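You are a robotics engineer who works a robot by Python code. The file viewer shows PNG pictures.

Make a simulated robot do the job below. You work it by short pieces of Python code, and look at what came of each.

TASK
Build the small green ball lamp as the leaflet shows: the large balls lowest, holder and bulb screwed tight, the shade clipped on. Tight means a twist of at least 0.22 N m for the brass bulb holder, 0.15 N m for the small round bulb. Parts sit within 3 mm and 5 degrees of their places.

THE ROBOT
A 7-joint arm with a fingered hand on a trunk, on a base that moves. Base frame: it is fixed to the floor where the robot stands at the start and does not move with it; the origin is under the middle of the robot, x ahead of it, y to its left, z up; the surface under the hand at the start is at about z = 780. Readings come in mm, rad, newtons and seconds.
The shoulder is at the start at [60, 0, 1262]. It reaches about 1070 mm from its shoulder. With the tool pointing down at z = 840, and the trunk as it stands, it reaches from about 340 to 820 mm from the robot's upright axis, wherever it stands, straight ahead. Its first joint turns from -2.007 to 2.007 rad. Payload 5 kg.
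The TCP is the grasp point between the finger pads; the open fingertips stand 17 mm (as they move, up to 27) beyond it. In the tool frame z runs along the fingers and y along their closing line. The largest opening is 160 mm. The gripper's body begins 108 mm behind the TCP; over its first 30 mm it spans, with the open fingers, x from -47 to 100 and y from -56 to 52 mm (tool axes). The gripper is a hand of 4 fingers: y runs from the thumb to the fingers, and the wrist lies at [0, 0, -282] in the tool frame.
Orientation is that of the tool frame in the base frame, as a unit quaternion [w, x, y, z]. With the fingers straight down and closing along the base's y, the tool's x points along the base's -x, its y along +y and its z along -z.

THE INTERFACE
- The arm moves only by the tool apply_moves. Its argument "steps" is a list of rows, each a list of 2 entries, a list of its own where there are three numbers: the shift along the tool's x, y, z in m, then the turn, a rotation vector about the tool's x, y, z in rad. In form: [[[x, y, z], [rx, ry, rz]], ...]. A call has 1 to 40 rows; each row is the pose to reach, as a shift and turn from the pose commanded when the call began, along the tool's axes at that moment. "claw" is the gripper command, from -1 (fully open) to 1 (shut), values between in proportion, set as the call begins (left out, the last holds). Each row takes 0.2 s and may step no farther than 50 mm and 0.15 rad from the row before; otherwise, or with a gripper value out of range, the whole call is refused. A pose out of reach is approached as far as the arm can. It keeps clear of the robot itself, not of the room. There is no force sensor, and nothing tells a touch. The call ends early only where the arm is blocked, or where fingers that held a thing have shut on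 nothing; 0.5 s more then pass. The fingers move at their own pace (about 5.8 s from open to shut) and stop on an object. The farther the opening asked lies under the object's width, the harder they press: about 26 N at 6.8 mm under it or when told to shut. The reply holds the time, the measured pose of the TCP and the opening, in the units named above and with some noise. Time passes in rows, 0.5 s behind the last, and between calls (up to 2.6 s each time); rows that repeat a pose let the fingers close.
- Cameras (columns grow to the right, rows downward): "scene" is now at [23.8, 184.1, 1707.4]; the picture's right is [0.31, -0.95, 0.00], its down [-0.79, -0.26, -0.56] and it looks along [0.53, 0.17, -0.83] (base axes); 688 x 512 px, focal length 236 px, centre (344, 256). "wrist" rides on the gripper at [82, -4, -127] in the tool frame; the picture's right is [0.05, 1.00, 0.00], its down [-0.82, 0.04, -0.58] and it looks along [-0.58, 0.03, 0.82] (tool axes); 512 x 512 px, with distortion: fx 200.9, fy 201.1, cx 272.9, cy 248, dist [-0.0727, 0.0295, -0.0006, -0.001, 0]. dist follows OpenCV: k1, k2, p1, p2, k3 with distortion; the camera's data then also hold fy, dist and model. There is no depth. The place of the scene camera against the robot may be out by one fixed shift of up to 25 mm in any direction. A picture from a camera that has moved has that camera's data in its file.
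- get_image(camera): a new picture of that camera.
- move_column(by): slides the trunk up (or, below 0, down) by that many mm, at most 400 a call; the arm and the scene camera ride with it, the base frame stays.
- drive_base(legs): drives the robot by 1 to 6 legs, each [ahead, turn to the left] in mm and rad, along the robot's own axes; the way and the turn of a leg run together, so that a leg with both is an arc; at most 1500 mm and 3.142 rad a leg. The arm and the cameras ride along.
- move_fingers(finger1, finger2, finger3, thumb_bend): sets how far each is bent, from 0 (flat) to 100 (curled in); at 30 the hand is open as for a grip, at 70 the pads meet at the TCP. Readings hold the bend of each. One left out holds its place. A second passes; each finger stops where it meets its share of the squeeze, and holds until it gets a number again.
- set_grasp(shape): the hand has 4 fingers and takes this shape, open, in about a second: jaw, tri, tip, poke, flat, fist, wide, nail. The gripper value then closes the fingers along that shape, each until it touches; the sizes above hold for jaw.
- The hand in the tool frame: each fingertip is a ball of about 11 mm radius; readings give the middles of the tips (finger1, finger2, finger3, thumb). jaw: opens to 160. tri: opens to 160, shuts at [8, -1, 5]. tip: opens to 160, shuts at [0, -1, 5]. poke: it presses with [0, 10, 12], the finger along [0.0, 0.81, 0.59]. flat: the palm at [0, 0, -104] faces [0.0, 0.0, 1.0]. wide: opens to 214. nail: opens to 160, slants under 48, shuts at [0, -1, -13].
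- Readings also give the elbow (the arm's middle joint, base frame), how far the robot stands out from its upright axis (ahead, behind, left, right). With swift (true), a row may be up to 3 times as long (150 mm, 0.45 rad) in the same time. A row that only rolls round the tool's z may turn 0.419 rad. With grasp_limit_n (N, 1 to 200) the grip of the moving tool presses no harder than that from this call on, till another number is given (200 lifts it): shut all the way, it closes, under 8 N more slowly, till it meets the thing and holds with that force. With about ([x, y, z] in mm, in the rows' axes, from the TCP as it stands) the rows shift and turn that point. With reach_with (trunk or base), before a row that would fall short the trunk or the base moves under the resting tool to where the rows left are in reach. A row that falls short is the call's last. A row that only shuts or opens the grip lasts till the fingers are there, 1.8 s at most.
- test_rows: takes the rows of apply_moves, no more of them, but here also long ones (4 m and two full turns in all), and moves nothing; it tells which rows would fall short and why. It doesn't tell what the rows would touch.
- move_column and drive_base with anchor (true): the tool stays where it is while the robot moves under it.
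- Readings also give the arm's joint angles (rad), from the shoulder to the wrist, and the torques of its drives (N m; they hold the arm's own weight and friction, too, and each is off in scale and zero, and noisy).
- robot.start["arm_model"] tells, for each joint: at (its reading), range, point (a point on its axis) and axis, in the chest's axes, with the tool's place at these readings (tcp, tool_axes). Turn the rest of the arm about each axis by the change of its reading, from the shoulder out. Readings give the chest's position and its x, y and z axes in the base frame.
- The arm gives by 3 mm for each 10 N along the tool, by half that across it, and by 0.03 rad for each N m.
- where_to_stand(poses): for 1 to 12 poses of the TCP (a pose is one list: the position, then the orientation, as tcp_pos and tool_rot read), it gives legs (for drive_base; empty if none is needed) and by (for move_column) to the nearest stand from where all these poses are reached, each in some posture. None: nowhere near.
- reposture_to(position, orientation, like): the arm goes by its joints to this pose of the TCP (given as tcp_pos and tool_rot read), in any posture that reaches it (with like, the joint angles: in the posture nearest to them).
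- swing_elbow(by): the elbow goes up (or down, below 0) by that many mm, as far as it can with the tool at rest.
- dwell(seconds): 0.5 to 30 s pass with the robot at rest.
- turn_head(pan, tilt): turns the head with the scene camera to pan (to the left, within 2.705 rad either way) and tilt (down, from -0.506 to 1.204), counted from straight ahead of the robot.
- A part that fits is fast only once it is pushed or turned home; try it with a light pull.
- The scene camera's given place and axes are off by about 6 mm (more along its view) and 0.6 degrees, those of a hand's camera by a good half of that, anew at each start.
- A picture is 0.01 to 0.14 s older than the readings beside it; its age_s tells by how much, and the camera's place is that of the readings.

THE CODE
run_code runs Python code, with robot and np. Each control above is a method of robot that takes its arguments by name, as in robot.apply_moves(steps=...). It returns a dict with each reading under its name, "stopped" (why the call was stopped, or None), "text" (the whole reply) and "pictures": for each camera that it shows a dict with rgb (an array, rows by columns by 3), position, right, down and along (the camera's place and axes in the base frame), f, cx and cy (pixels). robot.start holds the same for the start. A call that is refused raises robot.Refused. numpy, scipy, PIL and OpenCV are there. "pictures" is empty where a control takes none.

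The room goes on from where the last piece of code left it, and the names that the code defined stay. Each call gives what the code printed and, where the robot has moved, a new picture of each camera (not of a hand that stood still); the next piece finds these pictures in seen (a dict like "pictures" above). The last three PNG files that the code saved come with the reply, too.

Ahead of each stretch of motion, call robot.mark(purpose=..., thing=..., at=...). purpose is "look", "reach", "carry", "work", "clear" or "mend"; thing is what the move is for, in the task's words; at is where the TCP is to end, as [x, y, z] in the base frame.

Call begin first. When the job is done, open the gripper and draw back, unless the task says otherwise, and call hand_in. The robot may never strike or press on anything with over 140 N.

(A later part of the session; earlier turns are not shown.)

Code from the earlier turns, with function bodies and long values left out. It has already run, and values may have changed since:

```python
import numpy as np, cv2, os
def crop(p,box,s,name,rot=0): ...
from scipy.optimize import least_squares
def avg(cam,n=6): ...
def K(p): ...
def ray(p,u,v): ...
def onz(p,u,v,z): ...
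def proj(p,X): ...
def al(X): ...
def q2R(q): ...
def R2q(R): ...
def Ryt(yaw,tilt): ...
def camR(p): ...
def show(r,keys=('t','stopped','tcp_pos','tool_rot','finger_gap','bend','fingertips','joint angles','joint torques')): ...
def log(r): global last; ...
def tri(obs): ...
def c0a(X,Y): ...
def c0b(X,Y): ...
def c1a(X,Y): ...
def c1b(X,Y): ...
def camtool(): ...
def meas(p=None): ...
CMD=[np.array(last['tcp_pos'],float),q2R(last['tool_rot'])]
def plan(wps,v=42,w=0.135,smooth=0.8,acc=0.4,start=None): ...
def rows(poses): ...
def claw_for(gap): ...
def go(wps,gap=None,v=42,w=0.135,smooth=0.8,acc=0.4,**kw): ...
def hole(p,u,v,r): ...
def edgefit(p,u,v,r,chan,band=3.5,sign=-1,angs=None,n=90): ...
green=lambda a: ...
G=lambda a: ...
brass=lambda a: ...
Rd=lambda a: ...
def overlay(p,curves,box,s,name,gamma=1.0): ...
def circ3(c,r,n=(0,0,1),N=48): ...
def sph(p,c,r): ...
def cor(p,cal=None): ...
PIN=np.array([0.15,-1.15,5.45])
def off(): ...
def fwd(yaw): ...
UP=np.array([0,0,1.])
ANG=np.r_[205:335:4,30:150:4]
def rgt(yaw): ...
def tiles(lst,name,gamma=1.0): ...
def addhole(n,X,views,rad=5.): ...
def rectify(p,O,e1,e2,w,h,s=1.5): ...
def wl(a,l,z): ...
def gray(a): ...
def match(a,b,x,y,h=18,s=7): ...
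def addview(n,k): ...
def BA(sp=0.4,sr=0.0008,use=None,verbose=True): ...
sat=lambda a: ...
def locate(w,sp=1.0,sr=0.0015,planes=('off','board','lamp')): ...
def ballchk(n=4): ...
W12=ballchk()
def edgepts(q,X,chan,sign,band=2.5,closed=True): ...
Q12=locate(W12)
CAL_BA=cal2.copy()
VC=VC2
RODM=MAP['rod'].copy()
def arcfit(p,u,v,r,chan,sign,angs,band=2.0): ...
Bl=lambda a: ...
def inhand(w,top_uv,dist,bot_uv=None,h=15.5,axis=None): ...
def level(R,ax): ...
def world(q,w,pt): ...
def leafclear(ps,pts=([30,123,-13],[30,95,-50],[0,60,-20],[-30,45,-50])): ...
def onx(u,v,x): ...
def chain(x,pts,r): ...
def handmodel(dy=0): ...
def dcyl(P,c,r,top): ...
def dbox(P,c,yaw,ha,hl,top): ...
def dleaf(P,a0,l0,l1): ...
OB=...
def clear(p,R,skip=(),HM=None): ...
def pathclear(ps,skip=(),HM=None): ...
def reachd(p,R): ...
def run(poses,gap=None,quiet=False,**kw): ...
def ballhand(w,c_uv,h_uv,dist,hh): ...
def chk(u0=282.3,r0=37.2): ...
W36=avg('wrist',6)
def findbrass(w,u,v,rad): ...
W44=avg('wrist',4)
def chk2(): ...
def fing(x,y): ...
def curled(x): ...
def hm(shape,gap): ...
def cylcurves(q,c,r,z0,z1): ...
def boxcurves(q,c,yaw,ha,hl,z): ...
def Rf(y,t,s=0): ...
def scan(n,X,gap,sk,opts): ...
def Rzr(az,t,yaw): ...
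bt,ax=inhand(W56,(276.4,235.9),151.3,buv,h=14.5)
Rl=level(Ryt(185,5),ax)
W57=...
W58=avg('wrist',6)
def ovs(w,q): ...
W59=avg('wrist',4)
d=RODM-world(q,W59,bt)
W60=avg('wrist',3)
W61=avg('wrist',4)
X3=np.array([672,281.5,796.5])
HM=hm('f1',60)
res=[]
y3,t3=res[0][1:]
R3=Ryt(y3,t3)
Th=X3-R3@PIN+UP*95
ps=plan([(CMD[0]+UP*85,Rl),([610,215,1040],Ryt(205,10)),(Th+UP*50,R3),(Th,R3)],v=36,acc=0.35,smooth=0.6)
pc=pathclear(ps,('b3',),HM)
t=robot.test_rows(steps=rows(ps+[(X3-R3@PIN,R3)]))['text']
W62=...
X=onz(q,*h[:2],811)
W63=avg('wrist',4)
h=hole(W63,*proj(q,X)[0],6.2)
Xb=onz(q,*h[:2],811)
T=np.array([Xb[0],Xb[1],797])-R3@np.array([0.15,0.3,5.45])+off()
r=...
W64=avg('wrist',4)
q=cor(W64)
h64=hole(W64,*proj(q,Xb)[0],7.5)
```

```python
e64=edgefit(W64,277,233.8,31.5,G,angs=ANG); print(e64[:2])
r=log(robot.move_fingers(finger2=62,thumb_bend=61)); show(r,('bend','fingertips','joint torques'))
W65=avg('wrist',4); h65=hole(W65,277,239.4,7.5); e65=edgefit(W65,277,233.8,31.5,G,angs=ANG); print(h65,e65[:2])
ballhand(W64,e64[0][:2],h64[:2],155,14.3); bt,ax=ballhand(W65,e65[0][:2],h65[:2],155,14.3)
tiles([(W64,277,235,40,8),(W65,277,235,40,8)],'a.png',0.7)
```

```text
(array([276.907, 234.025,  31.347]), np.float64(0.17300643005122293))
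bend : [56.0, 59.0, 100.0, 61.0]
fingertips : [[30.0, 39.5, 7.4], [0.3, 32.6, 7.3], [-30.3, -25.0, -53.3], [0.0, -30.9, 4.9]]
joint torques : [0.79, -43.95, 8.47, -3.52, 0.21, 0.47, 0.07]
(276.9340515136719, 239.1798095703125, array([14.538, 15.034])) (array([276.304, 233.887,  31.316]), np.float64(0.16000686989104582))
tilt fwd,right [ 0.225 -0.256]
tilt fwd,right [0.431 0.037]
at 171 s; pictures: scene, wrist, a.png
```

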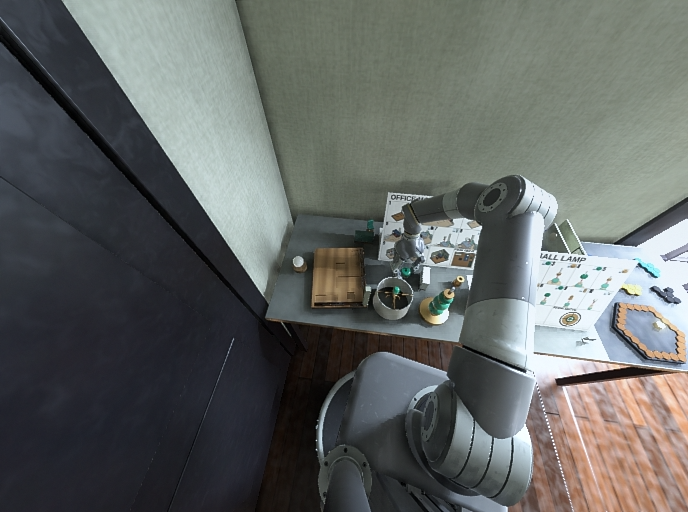

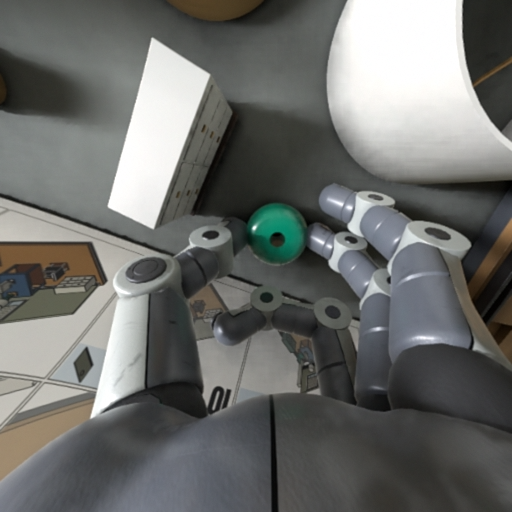

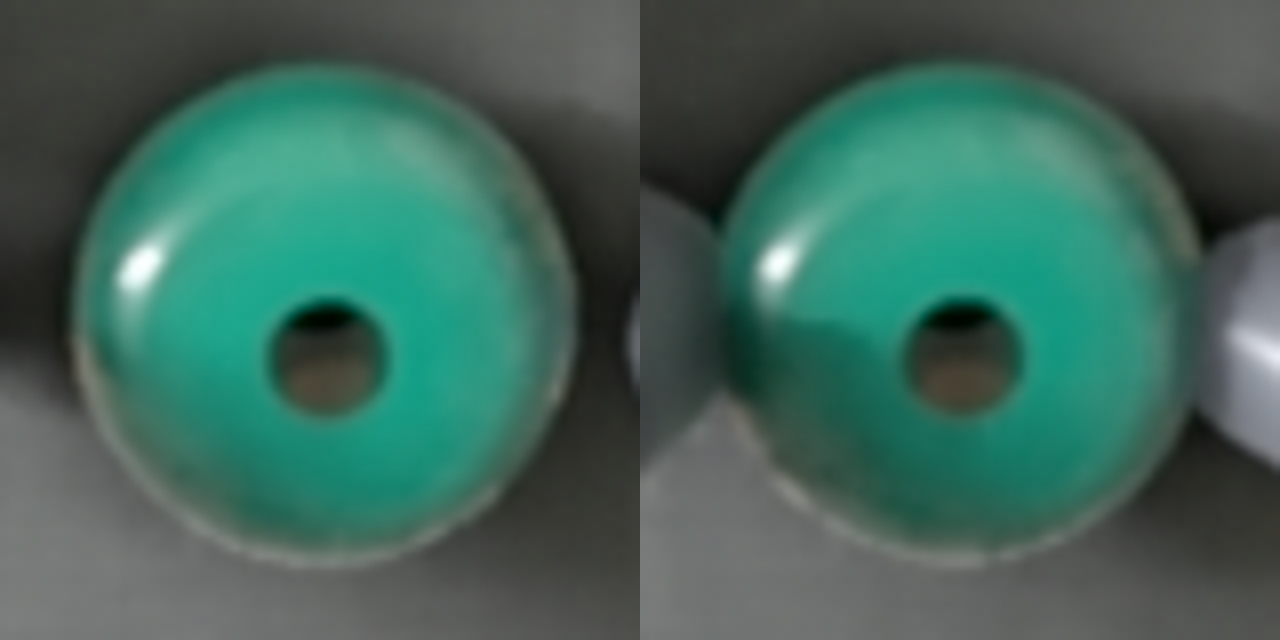

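```python
OB.pop('b3')
Rl=Ryt(188,16); T=RODM+UP*8-Rl@bt+np.array([0.3,1.2,0])
ps=plan([(CMD[0]+UP*150,R3),([635,240,1050],Ryt(203,16)),(T+UP*32,Rl),(T,Rl)],v=32,acc=0.25,smooth=0.6)
pc=pathclear(ps,(),hm('f1',50)); print(len(ps),pc); t=robot.test_rows(steps=rows(ps))['text']; print(t)
if min(pc)[0]>3 and t.startswith('every'):
    robot.mark(purpose='carry',thing='small ball',at=[543,142,979])
    r=run(ps); show(r,('fingertips','joint angles','joint torques'))
    W66=avg('wrist',6); q=locate(W66,2,0.003)
    h=edgefit(W66,277.5,239.2,7.3,green,band=2.5,sign=1); print(h[:2])
    d=RODM-world(q,W66,bt); print('rod-bore',d)
    def ovb(w,q): overlay(w,[sph(q,world(q,w,bt+14.3*ax),24),proj(q,circ3(world(q,w,bt+28.6*ax),5.3,N=24)),proj(q,circ3(world(q,w,bt),5.1,N=24)),proj(q,circ3(RODM,3.8,N=24))],(237,194,317,274),12,'a.png',0.7)
    ovb(W66,q)
```

```text
17 [(14, 'leafO'), (17, 'wbox'), (18, 'wbox'), (26, 'shade'), (37, 'shade'), (59, 'shade'), (81, 'shade'), (99, 'knob'), (114, 'knob'), (110, 'rod'), (88, 'rod'), (64, 'rod'), (49, 'rod'), (44, 'rod'), (38, 'rod'), (30, 'rod'), (25, 'rod')]
every row is in reach
fingertips at the last pose, as now bent (base frame): [[506.0, 175.0, 1029.0], [535.0, 172.0, 1021.0], [588.0, 122.0, 1070.0], [544.0, 109.0, 1023.0]]
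t 174.9 rows 17 cmd [ 542.938  141.317 1029.838] err [-0.181 -2.318 -3.41 ] [ 0.001  0.005 -0.001] read [542.0, 140.1, 1026.9] gap 60.0
fingertips : [[30.0, 39.5, 7.4], [-0.1, 33.8, 7.1], [-30.3, -25.0, -53.3], [-0.3, -30.4, 5.2]]
joint angles : [0.513, 0.478, 0.508, 2.035, -0.63, 1.168, -1.808]
joint torques : [0.96, -30.67, 5.55, -4.89, 0.0, 0.57, 0.04]
locate n 38 d [-0.506 -0.883  0.963] [2.14  2.523 2.955] rms 0.19
(array([279.418, 239.129,   7.963]), np.float64(0.29320317790124134))
rod-bore [ 0.944  1.509 -5.498]
at 175 s; pictures: scene, wrist, a.png
```

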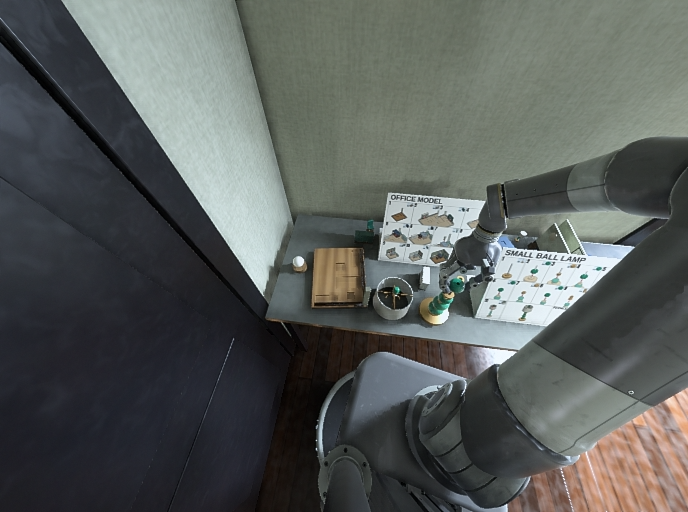

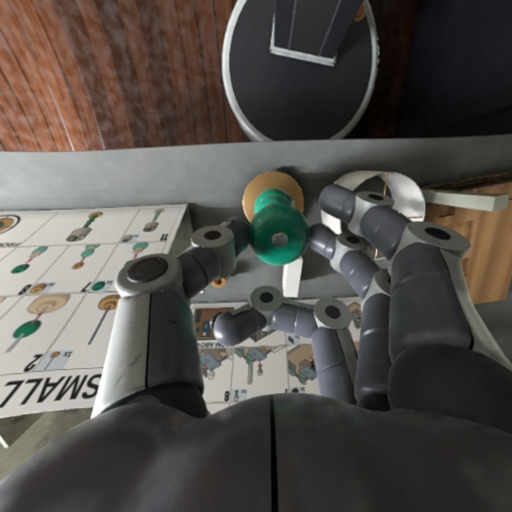

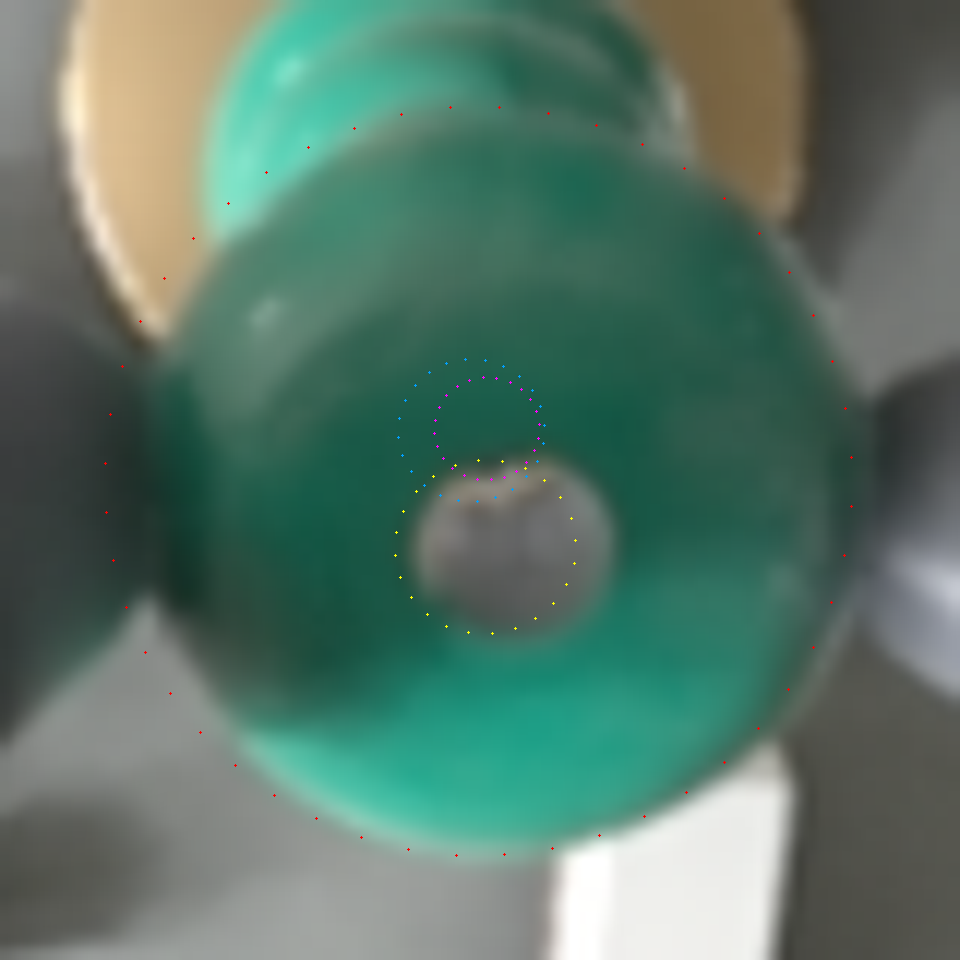

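```python
bt,ax=ballhand(W66,(278.5,234.0),(279.4,239.2),155,14.3); d=RODM-world(q,W66,bt); print(d)
def footfit(q,z=799):
    X=circ3([RODM[0],RODM[1],z],56.5,N=120); pts,n,g=edgepts(q,X,lambda a:brass(a),-1,3)
    ok=g>0.45*np.percentile(g,90); Y=np.array([onz(q,u,v,z)[:2] for u,v in pts[ok]])
    s=least_squares(lambda x:np.hypot(*(Y-x[:2]).T)-x[2],[RODM[0],RODM[1],56.5],loss='soft_l1',f_scale=0.4); return s.x-[RODM[0],RODM[1],0],ok.sum()
for w in (W57,W58,W59,W60,W66): print(footfit(locate(w,2,0.003)))
for sp,sr in [(1,0.0015),(4,0.006)]: print(RODM-world(locate(W66,sp,sr),W66,bt))
```

```text
tilt fwd,right [0.598 0.073]
[ 1.096 -0.122 -5.582]
locate n 58 d [0.544 1.605 1.346] [-1.603 -1.039 -0.207] rms 0.38
(array([ 1.068,  0.528, 55.734]), np.int64(95))
locate n 41 d [0.431 1.381 0.459] [-1.525 -1.39   0.661] rms 0.12
(array([ 1.09 ,  0.497, 55.647]), np.int64(91))
locate n 43 d [0.373 1.038 0.854] [-0.644 -0.83   0.099] rms 0.6
(array([ 1.144,  0.702, 55.765]), np.int64(91))
locate n 32 d [ 1.438  0.664 -0.578] [-1.643 -2.098 -1.087] rms 0.12
(array([ 1.295,  0.705, 55.711]), np.int64(87))
locate n 38 d [-0.506 -0.883  0.963] [2.14  2.523 2.955] rms 0.19
(array([ 0.714,  0.592, 55.968]), np.int64(79))
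locate n 38 d [-0.637 -0.486  0.788] [1.426 1.85  2.393] rms 0.2
[ 1.108 -0.38  -5.423]
locate n 38 d [-0.452 -1.015  1.008] [2.364 2.741 3.121] rms 0.19
[ 1.081 -0.033 -5.622]
at 175 s; pictures: none, as the robot has not moved
```

```python
tq0=np.array(last['joint torques'])
T=CMD[0]+np.array([0.6,-0.1,0])
r=go([(T-UP*1.5,Rl),(T-UP*15,Rl)],v=3,smooth=0.3,acc=0.6); show(r,('fingertips','joint torques'))
W67=avg('wrist',4); q=locate(W67,2,0.003); d=RODM-world(q,W67,bt); h=edgefit(W67,279.4,239.2,7.8,green,band=2.5,sign=1); print('rod-bore',d,h[:2])
if np.hypot(*d[:2])<1.3 and abs(h[0][1]-239.1)<1.0 and r['joint torques'][3]-tq0[3]<1.0:
    r=go([(CMD[0]+0.6*np.array([d[0],d[1],0])-UP*(42.8-d[2]),Rl)],v=6,acc=0.3); show(r,('fingertips','joint torques'))
    W67=avg('wrist',4); q=locate(W67,2,0.003); d=RODM-world(q,W67,bt); print(d)
ovb(W67,q)
```

```text
t 176.6 rows 6 cmd [ 543.538  141.217 1014.838] err [-0.935 -2.678 -2.296] [0.001 0.005 0.001] read [542.7, 139.5, 1012.5] gap 60.0
fingertips : [[30.0, 39.5, 7.4], [-0.1, 33.8, 7.1], [-30.3, -25.0, -53.3], [-0.3, -30.4, 5.2]]
joint torques : [1.44, -31.26, 5.9, -4.87, 0.09, 0.71, -0.03]
locate n 37 d [0.42  0.097 0.306] [1.664 1.571 1.806] rms 0.21
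rod-bore [ 0.149 -0.506  8.933] (array([279.505, 239.433,   7.76 ]), np.float64(0.2608759666045521))
t 178.7 rows 9 cmd [543.628 140.913 980.971] err [-0.644 -1.149 -2.506] [0.001 0.004 0.004] read [543.0, 139.5, 977.7] gap 60.0
fingertips : [[30.0, 39.5, 7.4], [-0.1, 33.8, 7.1], [-30.3, -25.0, -53.3], [-0.3, -30.4, 5.2]]
joint torques : [1.1, -32.07, 5.79, -3.92, 0.1, 0.51, 0.06]
locate n 34 d [ 0.428 -0.451 -0.035] [ 0.084  0.176 -1.814] rms 0.38
[-0.527 -0.776 43.322]
at 179 s; pictures: scene, wrist, a.png
```

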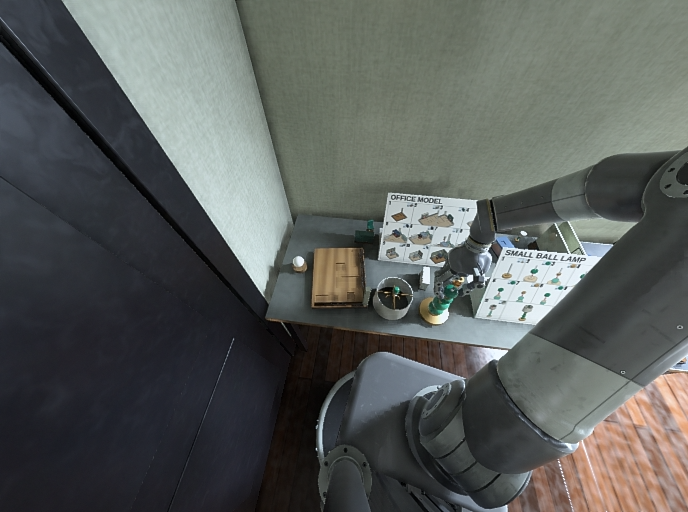

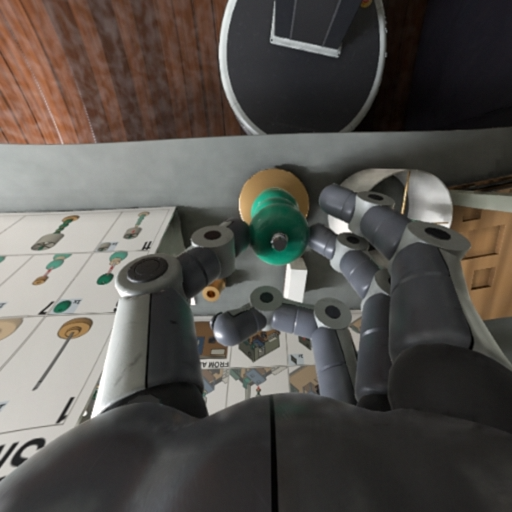

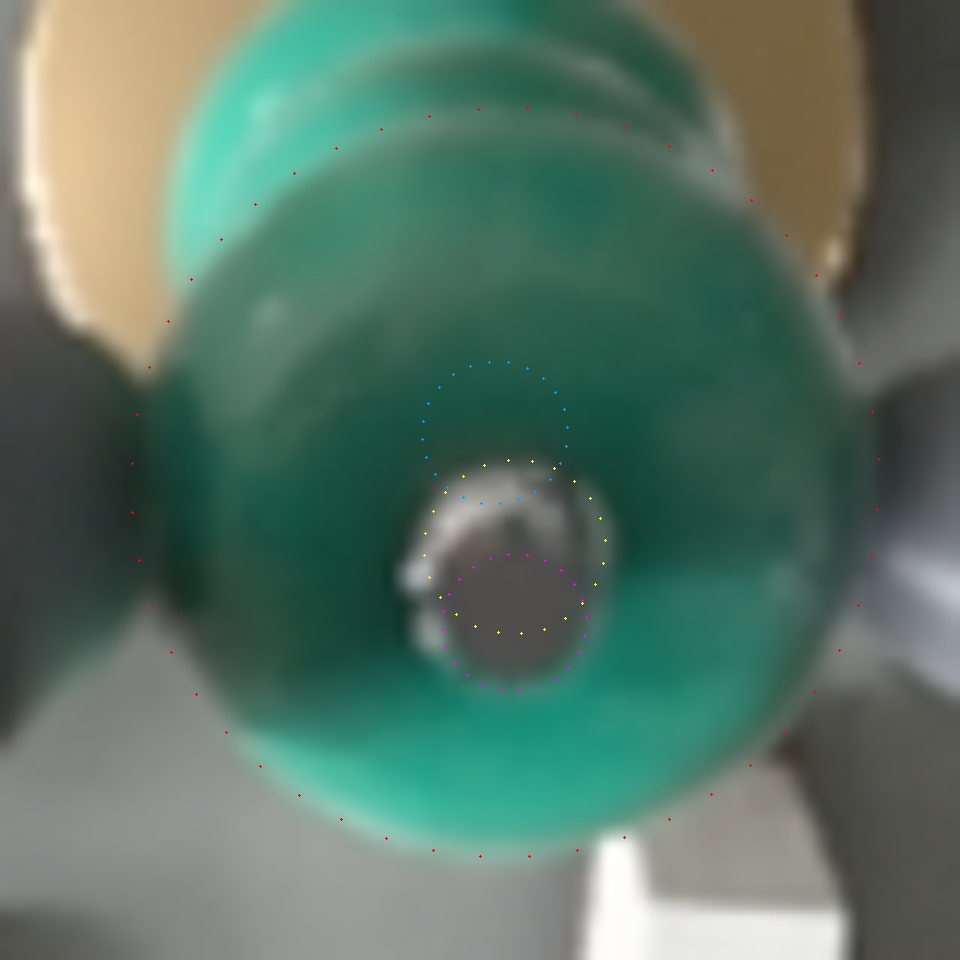

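```python
robot.mark(purpose='clear',thing='small ball',at=(CMD[0]+UP*75).tolist())
r=log(robot.move_fingers(finger2=52,thumb_bend=53)); show(r,('bend','fingertips','joint torques'))
W68=avg('wrist',4); STACK=987
r=go([(CMD[0]+UP*75+np.array([10,-5,0]),Ryt(198,12))],v=25,acc=0.4)
r=log(robot.set_grasp(shape='jaw')); show(r,('bend','fingertips','finger_gap'))
W69=avg('wrist',4); q69=locate(W69,2,0.003)
Q62=locate(W62,2,0.003); Q44=locate(W44); Q36=cor(W36,CAL_BA); Q67=locate(W67,2,0.003)
hh=[(Q62,)+hole(W62,57.5,114.5,7)[:2],(Q67,)+hole(W67,210,293.5,4.3)[:2],(Q12,)+hole(W12,390.3,254,4)[:2],(VC['W2'],324.34,268.54)]
print([h[1:] for h in hh]); HT,e=tri(hh); print(HT,e)
def holdcurves(q,c,zb): return [proj(q,circ3(c,13)),proj(q,circ3(c,6.3,N=24)),proj(q,circ3([c[0],c[1],zb+13],15.5)),proj(q,circ3([c[0],c[1],zb],15.5))]
overlay(Q62,holdcurves(Q62,HT,782),(25,80,135,160),10,'a.png',0.7); overlay(Q36,holdcurves(Q36,HT,782),(385,215,455,275),14,'b.png',0.7)
overlay(q69,[proj(q69,circ3(RODM,3.8,N=24)),proj(q69,circ3(RODM-UP*14.5,5.2,N=24))],(220,160,320,260),10,'c.png',0.7)
```

```text
bend : [56.0, 52.0, 100.0, 53.0]
fingertips : [[30.0, 39.5, 7.4], [0.4, 46.4, 6.9], [-30.3, -25.0, -53.3], [0.1, -48.4, 4.0]]
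joint torques : [1.37, -31.19, 5.63, -4.02, 0.07, 0.54, 0.02]
t 181.3 rows 5 cmd [ 553.628  135.913 1055.971] err [-0.847 -2.124 -2.832] [ 0.001 -0.    -0.001] read [553.0, 134.4, 1054.2] gap 76.2
bend : [31.0, 31.0, 33.0, 31.0]
fingertips : [[29.9, 88.4, 7.2], [0.3, 88.3, 6.6], [-29.6, 84.2, 9.7], [0.2, -90.6, 6.4]]
finger_gap : 158.5
locate n 81 d [ 0.562  1.123 -0.018] [-0.93   0.271  0.275] rms 0.1
locate n 6 d [-0.635  0.132  0.338] [-1.114  0.282  1.258] rms 0.12
locate n 35 d [ 0.247 -0.444  1.125] [-0.972 -0.974 -0.519] rms 0.36
locate n 34 d [ 0.428 -0.451 -0.035] [ 0.084  0.176 -1.814] rms 0.38
[(57.26109313964844, 114.46184539794922), (210.5048370361328, 293.6300048828125), (390.39556884765625, 254.4090118408203), (324.34, 268.54)]
[699.311  64.518 831.591] [ 0.24   0.032  0.197  0.222  0.29   0.376 -0.033 -0.142]
at 182 s; pictures: scene, wrist, a.png, b.png, c.png
```

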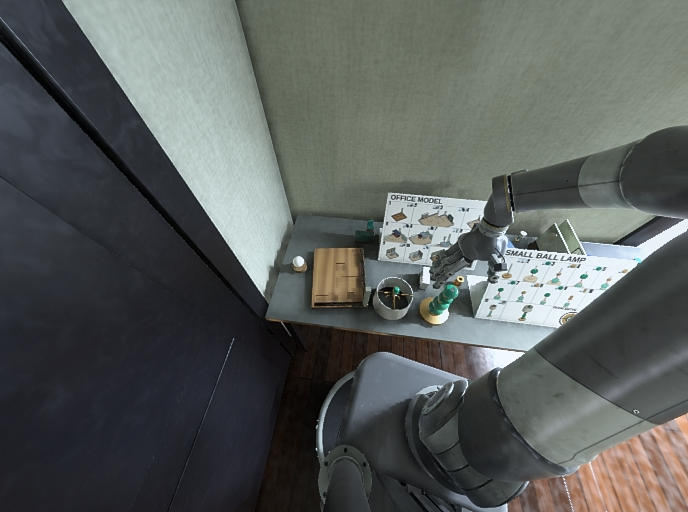

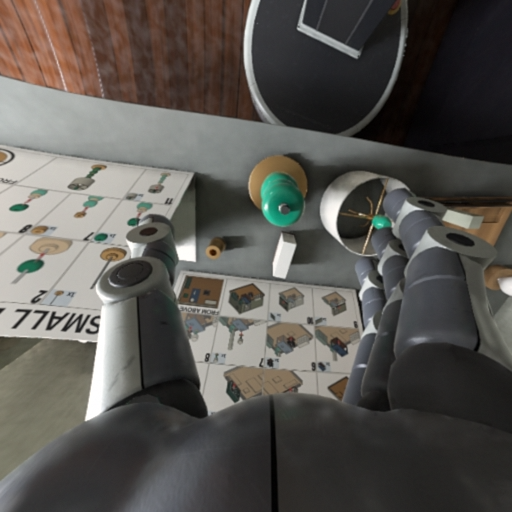

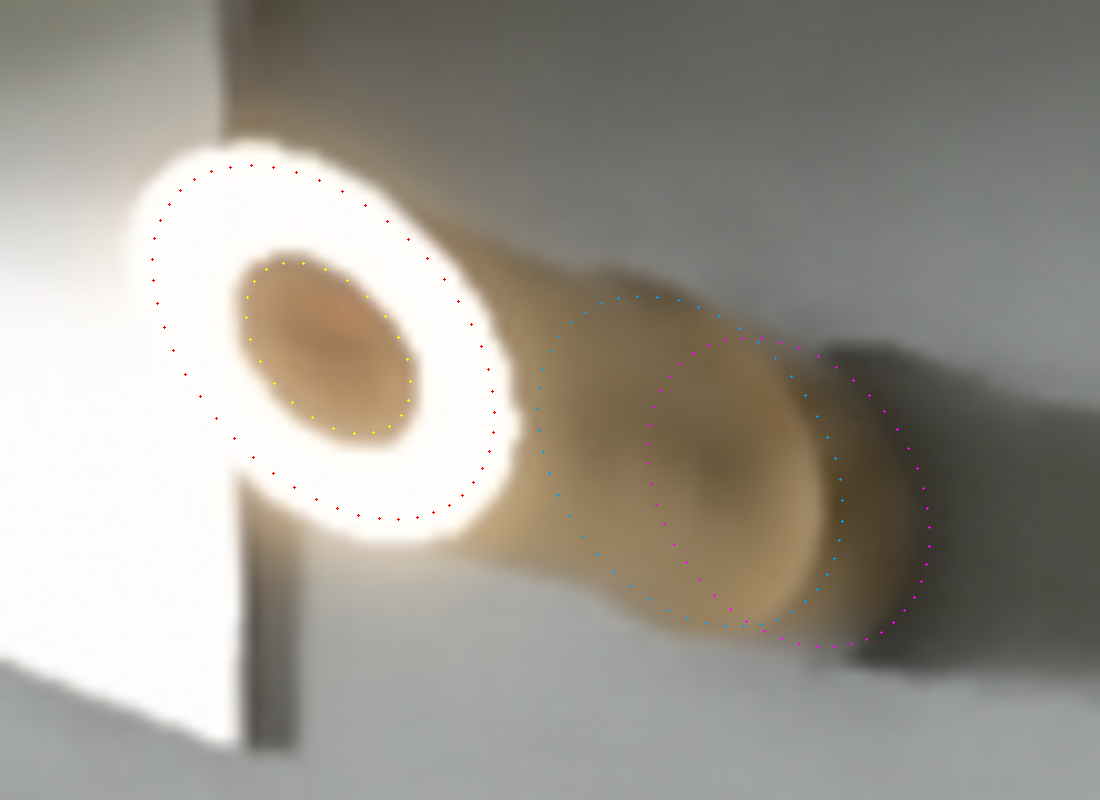

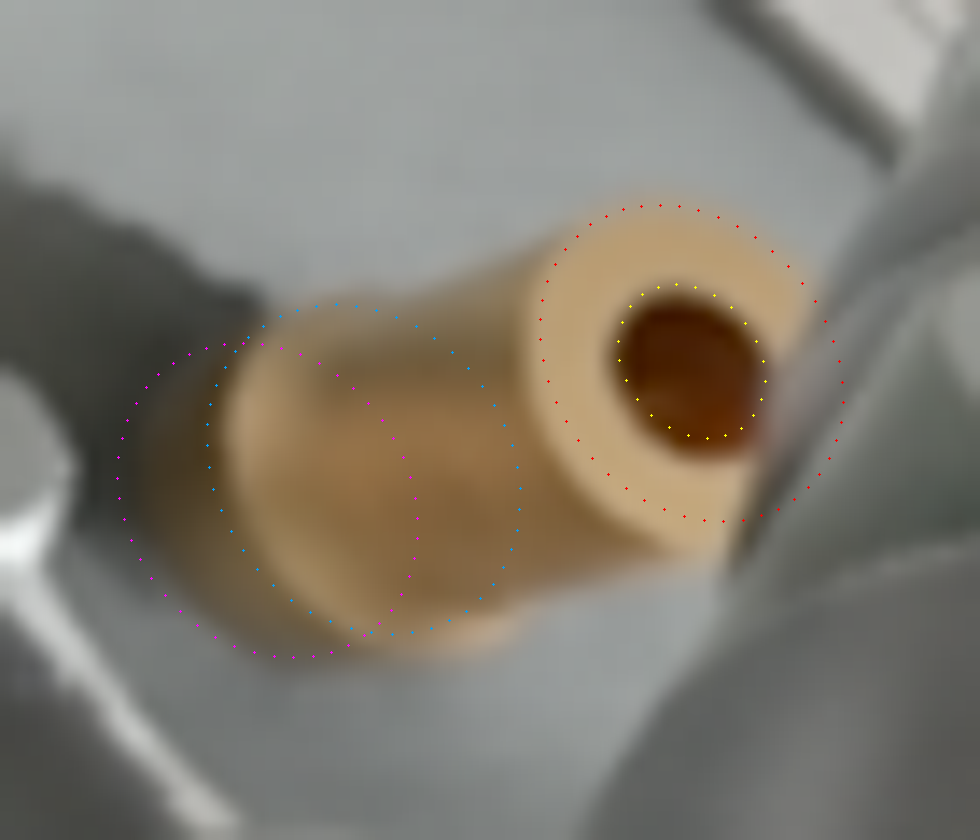

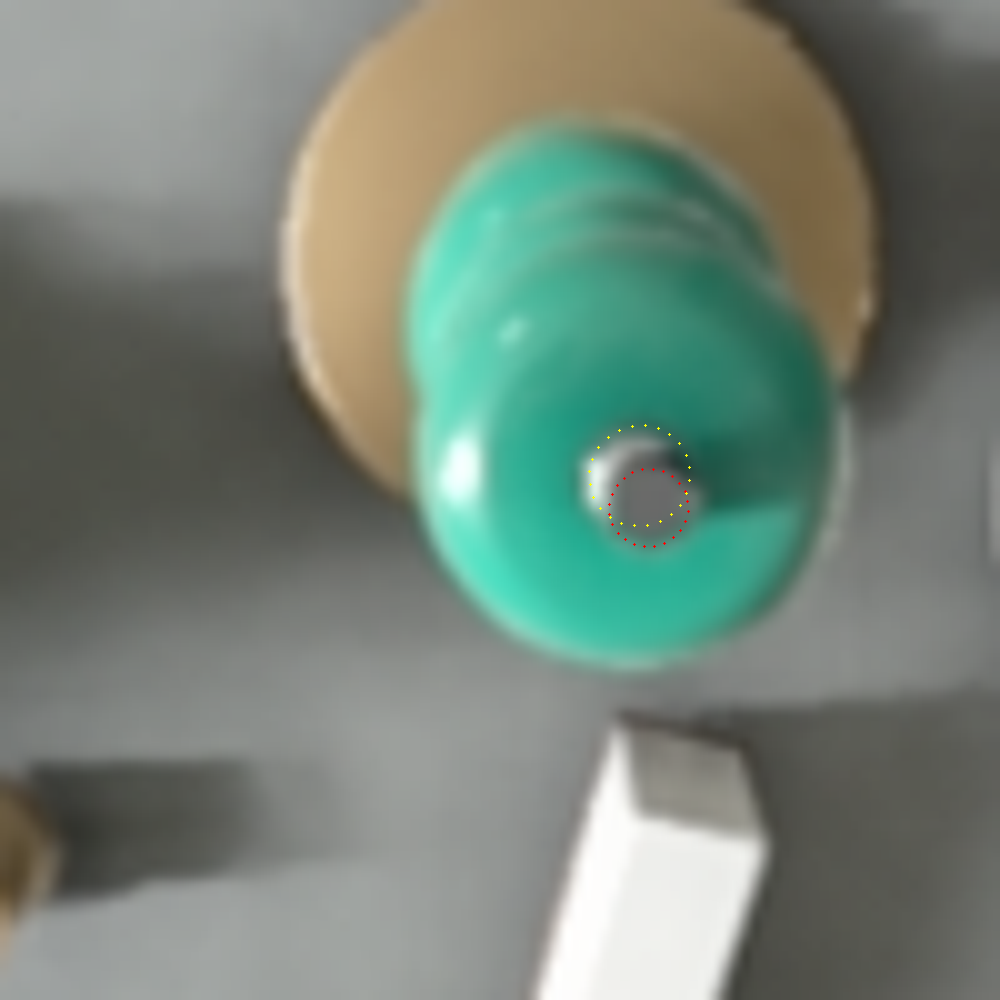

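```python
XH=np.array([699.3,64.5,817.])
for y in (235,245):
    for t in (4,6,8): R=Ryt(y,t); print(y,t,clear(XH-R@PIN,R,('holder',),hm('jaw',45)), min(clear(XH-R@PIN+UP*dz,R,('holder',),hm('jaw',45))[0] for dz in range(0,200,20)))
print(tri([(locate(W57,2,0.003),*proj(locate(W57,2,0.003),wl(702,-143,1050))[0]),(VC['W2'],361,362)]), wl(702,-143,1050))
RH=Ryt(242,7); Th=XH-RH@PIN+UP*50
ps=plan([([640,125,1040],Ryt(228,9)),([685,85,970],RH),(Th,RH)],v=17,w=0.09,acc=0.35,smooth=1.0)
pc=[clear(p,R,('holder',),hm('jaw',max(45,160-27*0.2*i)))[0] for i,(p,R) in enumerate(ps)]; print(len(ps),pc)
t=robot.test_rows(steps=rows(ps+[(XH-RH@PIN,RH)]))['text']; print(t)
```

```text
235 4 [(-16, 'leafL'), (41, 'leafO')] (-16, 'leafL')
235 6 [(-18, 'leafL'), (41, 'leafO')] (-18, 'leafL')
235 8 [(-18, 'leafL'), (41, 'leafO')] (-18, 'leafL')
245 4 [(-24, 'leafL'), (37, 'leafO')] (-24, 'leafL')
245 6 [(-24, 'leafL'), (37, 'leafO')] (-24, 'leafL')
245 8 [(-22, 'leafL'), (37, 'leafO')] (-22, 'leafL')
locate n 58 d [0.544 1.605 1.346] [-1.603 -1.039 -0.207] rms 0.38
locate n 58 d [0.544 1.605 1.346] [-1.603 -1.039 -0.207] rms 0.38
(array([ 728.779,   11.336, 1040.886]), array([ 0.858,  0.002, -0.487,  0.63 ])) [ 716.236   16.081 1050.   ]
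20 [(69, 'stack'), (63, 'stack'), (57, 'stack'), (48, 'rod'), (38, 'rod'), (31, 'rod'), (26, 'rod'), (23, 'rod'), (20, 'stack'), (18, 'stack'), (24, 'stack'), (30, 'stack'), (39, 'leafL'), (25, 'leafL'), (14, 'leafL'), (8, 'leafL'), (9, 'leafL'), (6, 'leafL'), (3, 'leafL'), (0, 'leafL')]
every row is in reach
fingertips at the last pose, as now bent (base frame): [[605.0, 79.0, 817.0], [619.0, 106.0, 813.0], [636.0, 130.0, 807.0], [776.0, 22.0, 814.0]]
at 182 s; pictures: scene, wrist
```

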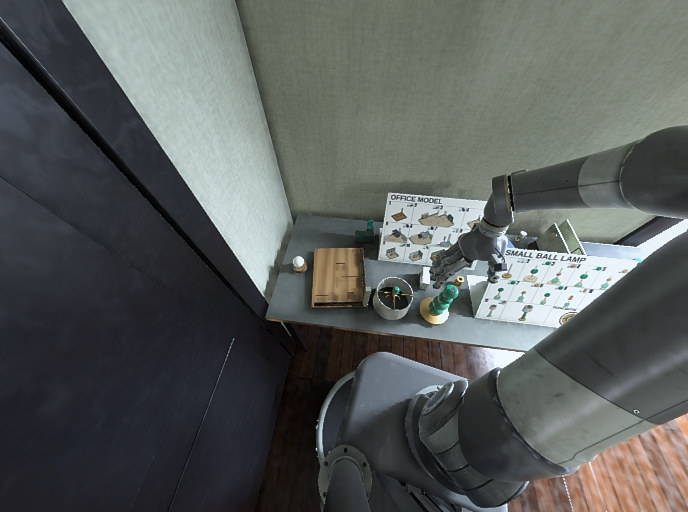

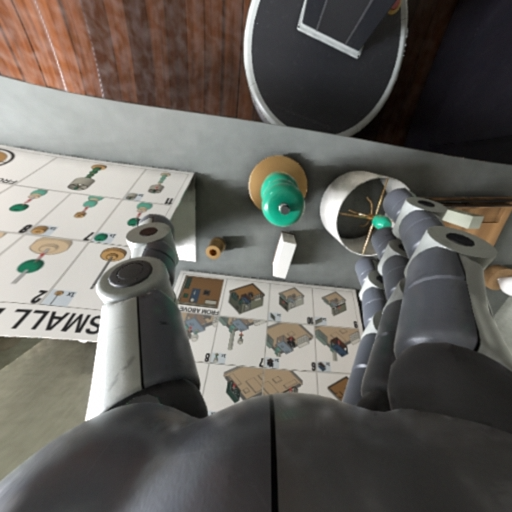

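```python
RH=Ryt(103,-8); Th=XH-RH@PIN+UP*50
print([clear(XH-RH@PIN+UP*dz,RH,('holder',),hm('jaw',45)) for dz in (0,25,50)])
ps=plan([([600,120,1065],Ryt(165,4)),([665,90,1040],Ryt(120,-5)),([688,78,960],RH),(Th,RH)],v=22,w=0.135,acc=0.35,smooth=1.0)
pc=[clear(p,R,('holder',),hm('jaw',max(45,160-27*0.2*i)))[0] for i,(p,R) in enumerate(ps)]; print(len(ps),pc)
t=robot.test_rows(steps=rows(ps+[(XH-RH@PIN,RH)]))['text']; print(t)
if min(pc)[0]>12 and t.startswith('every'):
    robot.mark(purpose='reach',thing='brass bulb holder',at=(XH-RH@PIN).tolist())
    r=run(ps,gap=46); show(r,('joint angles','bend','fingertips'))
    W70=avg('wrist',4); q=cor(W70); h70=hole(W70,*proj(q,HT)[0],7.5); print(h70,onz(q,*h70[:2],831.6))
    def holdcurves(q,c,a=UP): return [proj(q,circ3(c,14.3,a)),proj(q,circ3(c,7,a,N=24)),proj(q,circ3(c-35*a,16.5,a)),proj(q,circ3(c-49.5*a,16.5,a))]
    overlay(W70,holdcurves(q,onz(q,*h70[:2],831.6)),(225,170,325,270),10,'a.png',0.7)
```

```text
[[(20, 'leafL'), (26, 'leafO')], [(18, 'leafL'), (38, 'leafO')], [(20, 'leafL'), (50, 'leafO')]]
21 [(71, 'stack'), (69, 'stack'), (70, 'stack'), (71, 'stack'), (74, 'stack'), (77, 'stack'), (82, 'stack'), (87, 'stack'), (84, 'stack'), (81, 'stack'), (78, 'stack'), (71, 'leafL'), (66, 'leafL'), (64, 'leafL'), (56, 'leafL'), (43, 'leafL'), (32, 'leafL'), (26, 'leafL'), (23, 'leafL'), (23, 'leafL'), (20, 'leafL')]
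every row is in reach
fingertips at the last pose, as now bent (base frame): [[778.0, 113.0, 809.0], [785.0, 84.0, 813.0], [788.0, 54.0, 815.0], [611.0, 44.0, 814.0]]
t 186.8 rows 21 cmd [700.283  65.353 872.418] err [-2.063  0.674 -3.141] [ 0.002  0.    -0.002] read [698.6, 65.4, 870.4] gap 46.8
joint angles : [0.206, 0.848, 0.063, 1.768, -0.522, 0.586, -0.185]
bend : [59.0, 59.0, 59.0, 59.0]
fingertips : [[30.2, 32.6, 5.9], [0.1, 32.7, 6.8], [-30.3, 33.9, 6.0], [-0.5, -36.4, 3.6]]
(275.96453857421875, 208.2543182373047, array([13.442, 15.616])) [697.703  68.778 831.6  ]
at 187 s; pictures: scene, wrist, a.png
```

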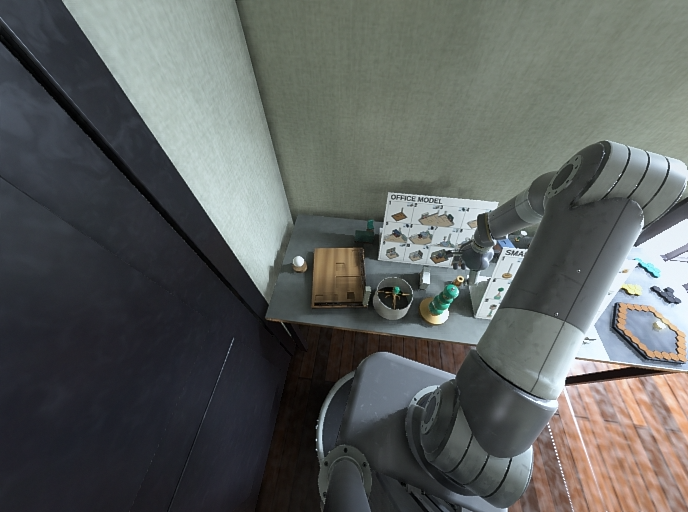

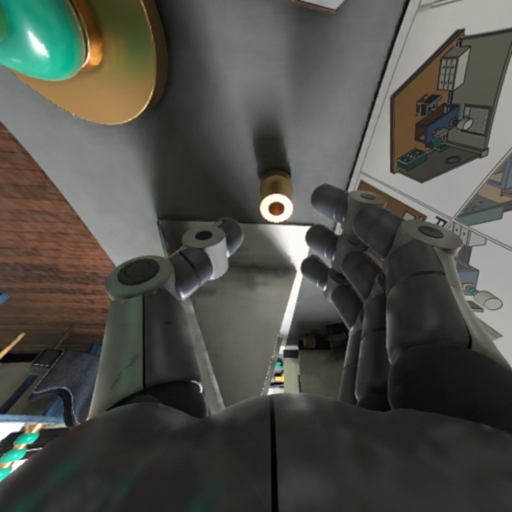

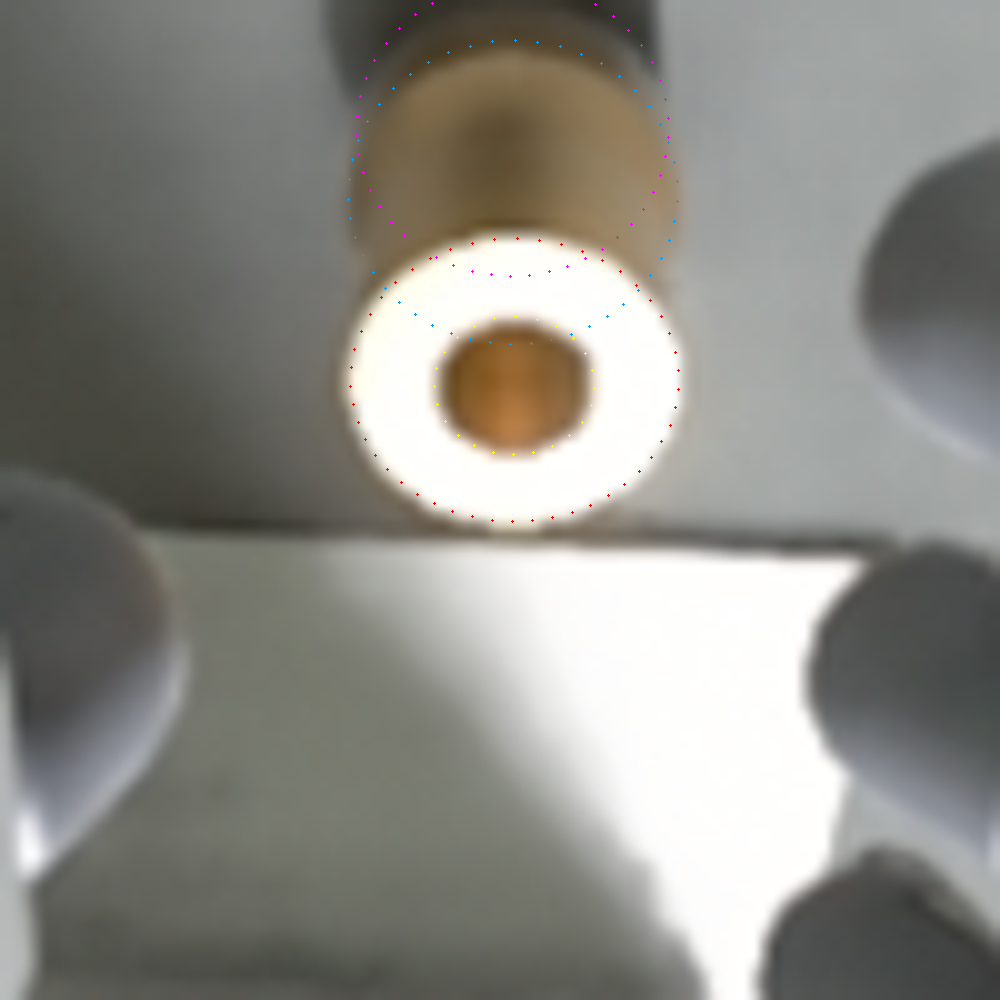

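```python
X=onz(q,*h70[:2],831.6); print(onz(cor(W70,CAL_BA),*h70[:2],831.6)); q70=locate(W70,2,0.003); print(onz(q70,*h70[:2],831.6))
PJ=np.array([0,-1.0,5.2])
T=np.array([X[0]+0.3,X[1]-1.2,817])-RH@PJ+off()
r=go([(T+UP*14,RH)],v=13,acc=0.4)
W71=avg('wrist',4); q=cor(W71); h71=hole(W71,*proj(q,X)[0],8.5); print(h71,onz(q,*h71[:2],831.6))
print(tri([(cor(W70),*h70[:2]),(q,*h71[:2])]))
def circfit(q,c,r,chan,sign,a=UP,band=2.5,mask=None,r_fixed=None):
    X=circ3(c,r,a,N=90); pts,n,g=edgepts(q,X,chan,sign,band); ok=g>0.35*np.percentile(g,80)
    Y=np.array([onz(q,u,v,c[2])[:2] for u,v in pts[ok]])
    s=least_squares(lambda x:np.hypot(*(Y-x[:2]).T)-x[2],[c[0],c[1],r],loss='soft_l1',f_scale=0.2); return s.x,ok.sum(),s.fun.std()
for z in (828,831.6,835):
    print(z,[circfit(cor(w),onz(cor(w),*h[:2],z),14.3,G,-1) for w,h in [(W70,h70),(W71,h71)]])
overlay(W71,holdcurves(q,onz(q,*h71[:2],831.6)),(225,170,325,270),10,'a.png',0.7)
```

```text
[698.622  69.637 831.6  ]
locate: few points 0
[698.622  69.637 831.6  ]
t 188.3 rows 5 cmd [700.878  67.834 839.29 ] err [-0.326 -0.679 -1.997] [ 0.    -0.003 -0.002] read [699.5, 67.0, 837.0] gap 46.8
(274.61358642578125, 232.5999755859375, array([13.875, 17.751])) [699.361  68.155 831.6  ]
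(array([697.435,  72.174, 837.   ]), array([ 0.86 ,  0.033, -0.999, -0.038]))
828 [(array([698.463,  66.432,  14.896]), np.int64(90), np.float64(0.12100398020695306)), (array([700.367,  64.98 ,  15.026]), np.int64(73), np.float64(0.12440756505147052))]
831.6 [(array([697.812,  68.588,  14.55 ]), np.int64(90), np.float64(0.11805928147819084)), (array([699.547,  67.782,  14.584]), np.int64(73), np.float64(0.12128252525357704))]
835 [(array([697.197,  70.623,  14.222]), np.int64(90), np.float64(0.11517848413836901)), (array([698.773,  70.429,  14.167]), np.int64(73), np.float64(0.11802452061584354))]
at 188 s; pictures: scene, wrist, a.png
```

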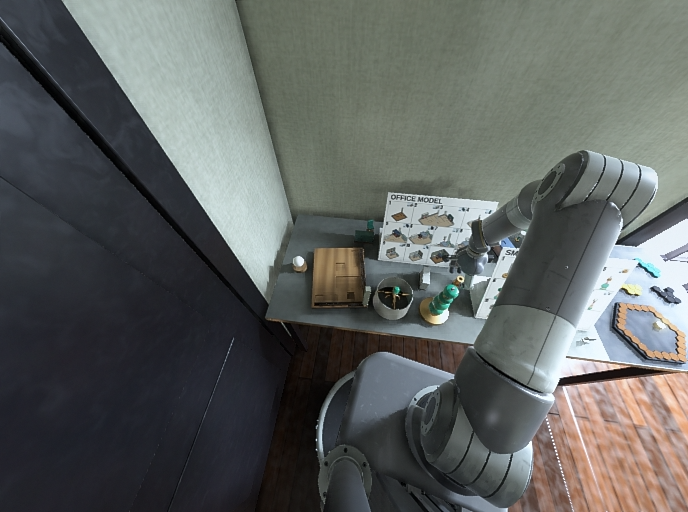

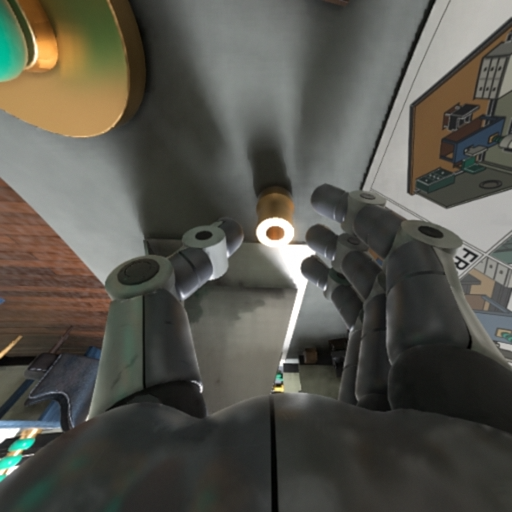

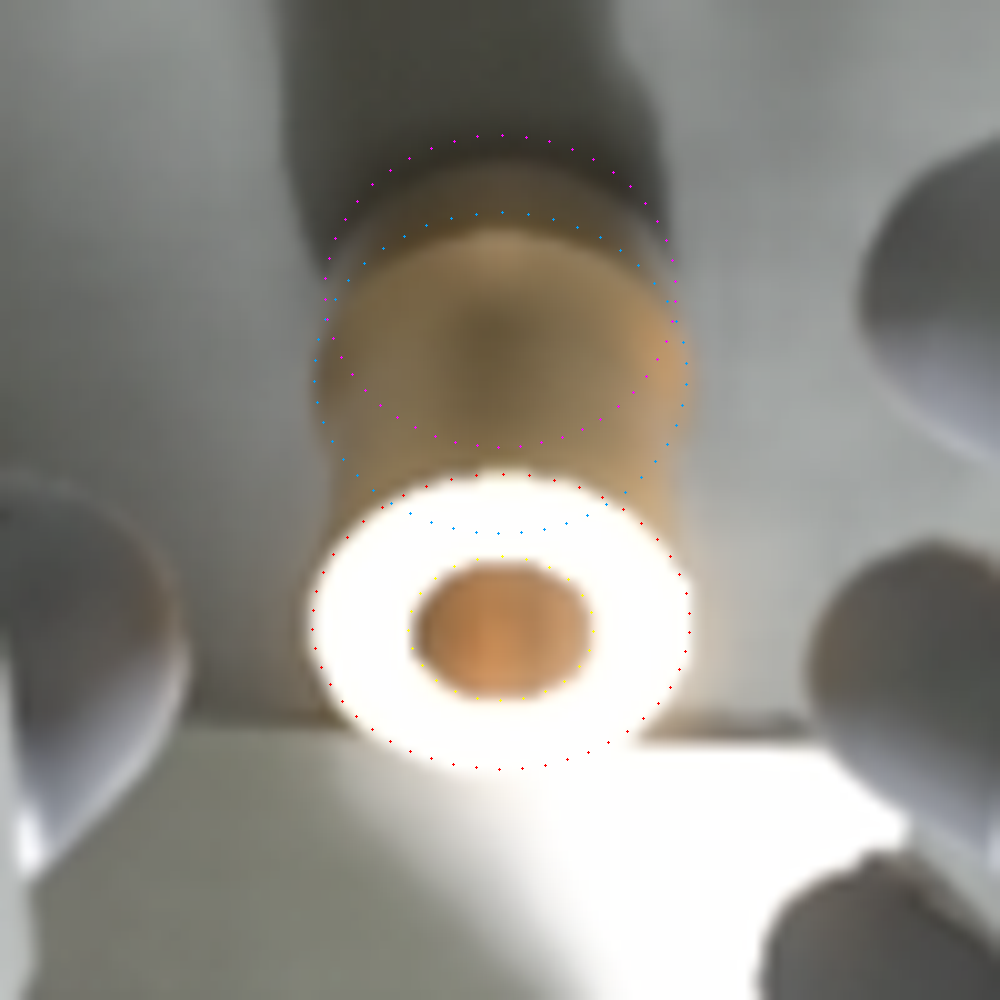

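```python
T=np.array([699.5,67.6,816])-RH@PJ+off()
r=go([(T,RH)],v=7,acc=0.5)
W72=avg('wrist',4); q=cor(W72); h72=hole(W72,*proj(q,[699.5,67.8,831.6])[0],9); X=onz(q,*h72[:2],831.6); pm,Rm=meas(); print(h72,X,Rm.T@(X-UP*15.6-pm))
if np.linalg.norm((Rm.T@(X-UP*15.6-pm)-PJ)[:2])<2.5:
    r=run([(CMD[0].copy(),RH)]*2,gap=19); show(r,('bend','fingertips','joint torques'))
W73=avg('wrist',4); q=cor(W73); h73=hole(W73,*h72[:2],9); print(h73)
tiles([(W72,275,230,45,7),(W73,275,230,45,7)],'a.png',0.7)
```

```text
t 189.7 rows 4 cmd [700.638  69.21  823.146] err [-1.552 -1.453 -2.565] [-0.001 -0.002 -0.002] read [699.1, 68.9, 821.4] gap 46.8
(274.90740966796875, 248.4784698486328, array([13.825, 19.001])) [698.288  68.073 831.6  ] [ 1.124 -0.716  4.466]
t 191.0 rows 2 cmd [700.638  69.21  823.146] err [-1.638 -1.536 -2.255] [-0.001 -0.002 -0.002] read [699.0, 68.8, 821.7] gap 25.1
bend : [68.0, 63.0, 67.0, 64.0]
fingertips : [[29.2, 16.8, 4.4], [-0.6, 25.3, 6.1], [-29.5, 17.9, 3.5], [0.6, -21.8, 2.1]]
joint torques : [1.38, -42.0, 2.2, -3.77, -0.11, -0.28, 0.06]
(279.2094421386719, 248.6204833984375, array([10.449, 17.085]))
at 191 s; pictures: scene, wrist, a.png
```

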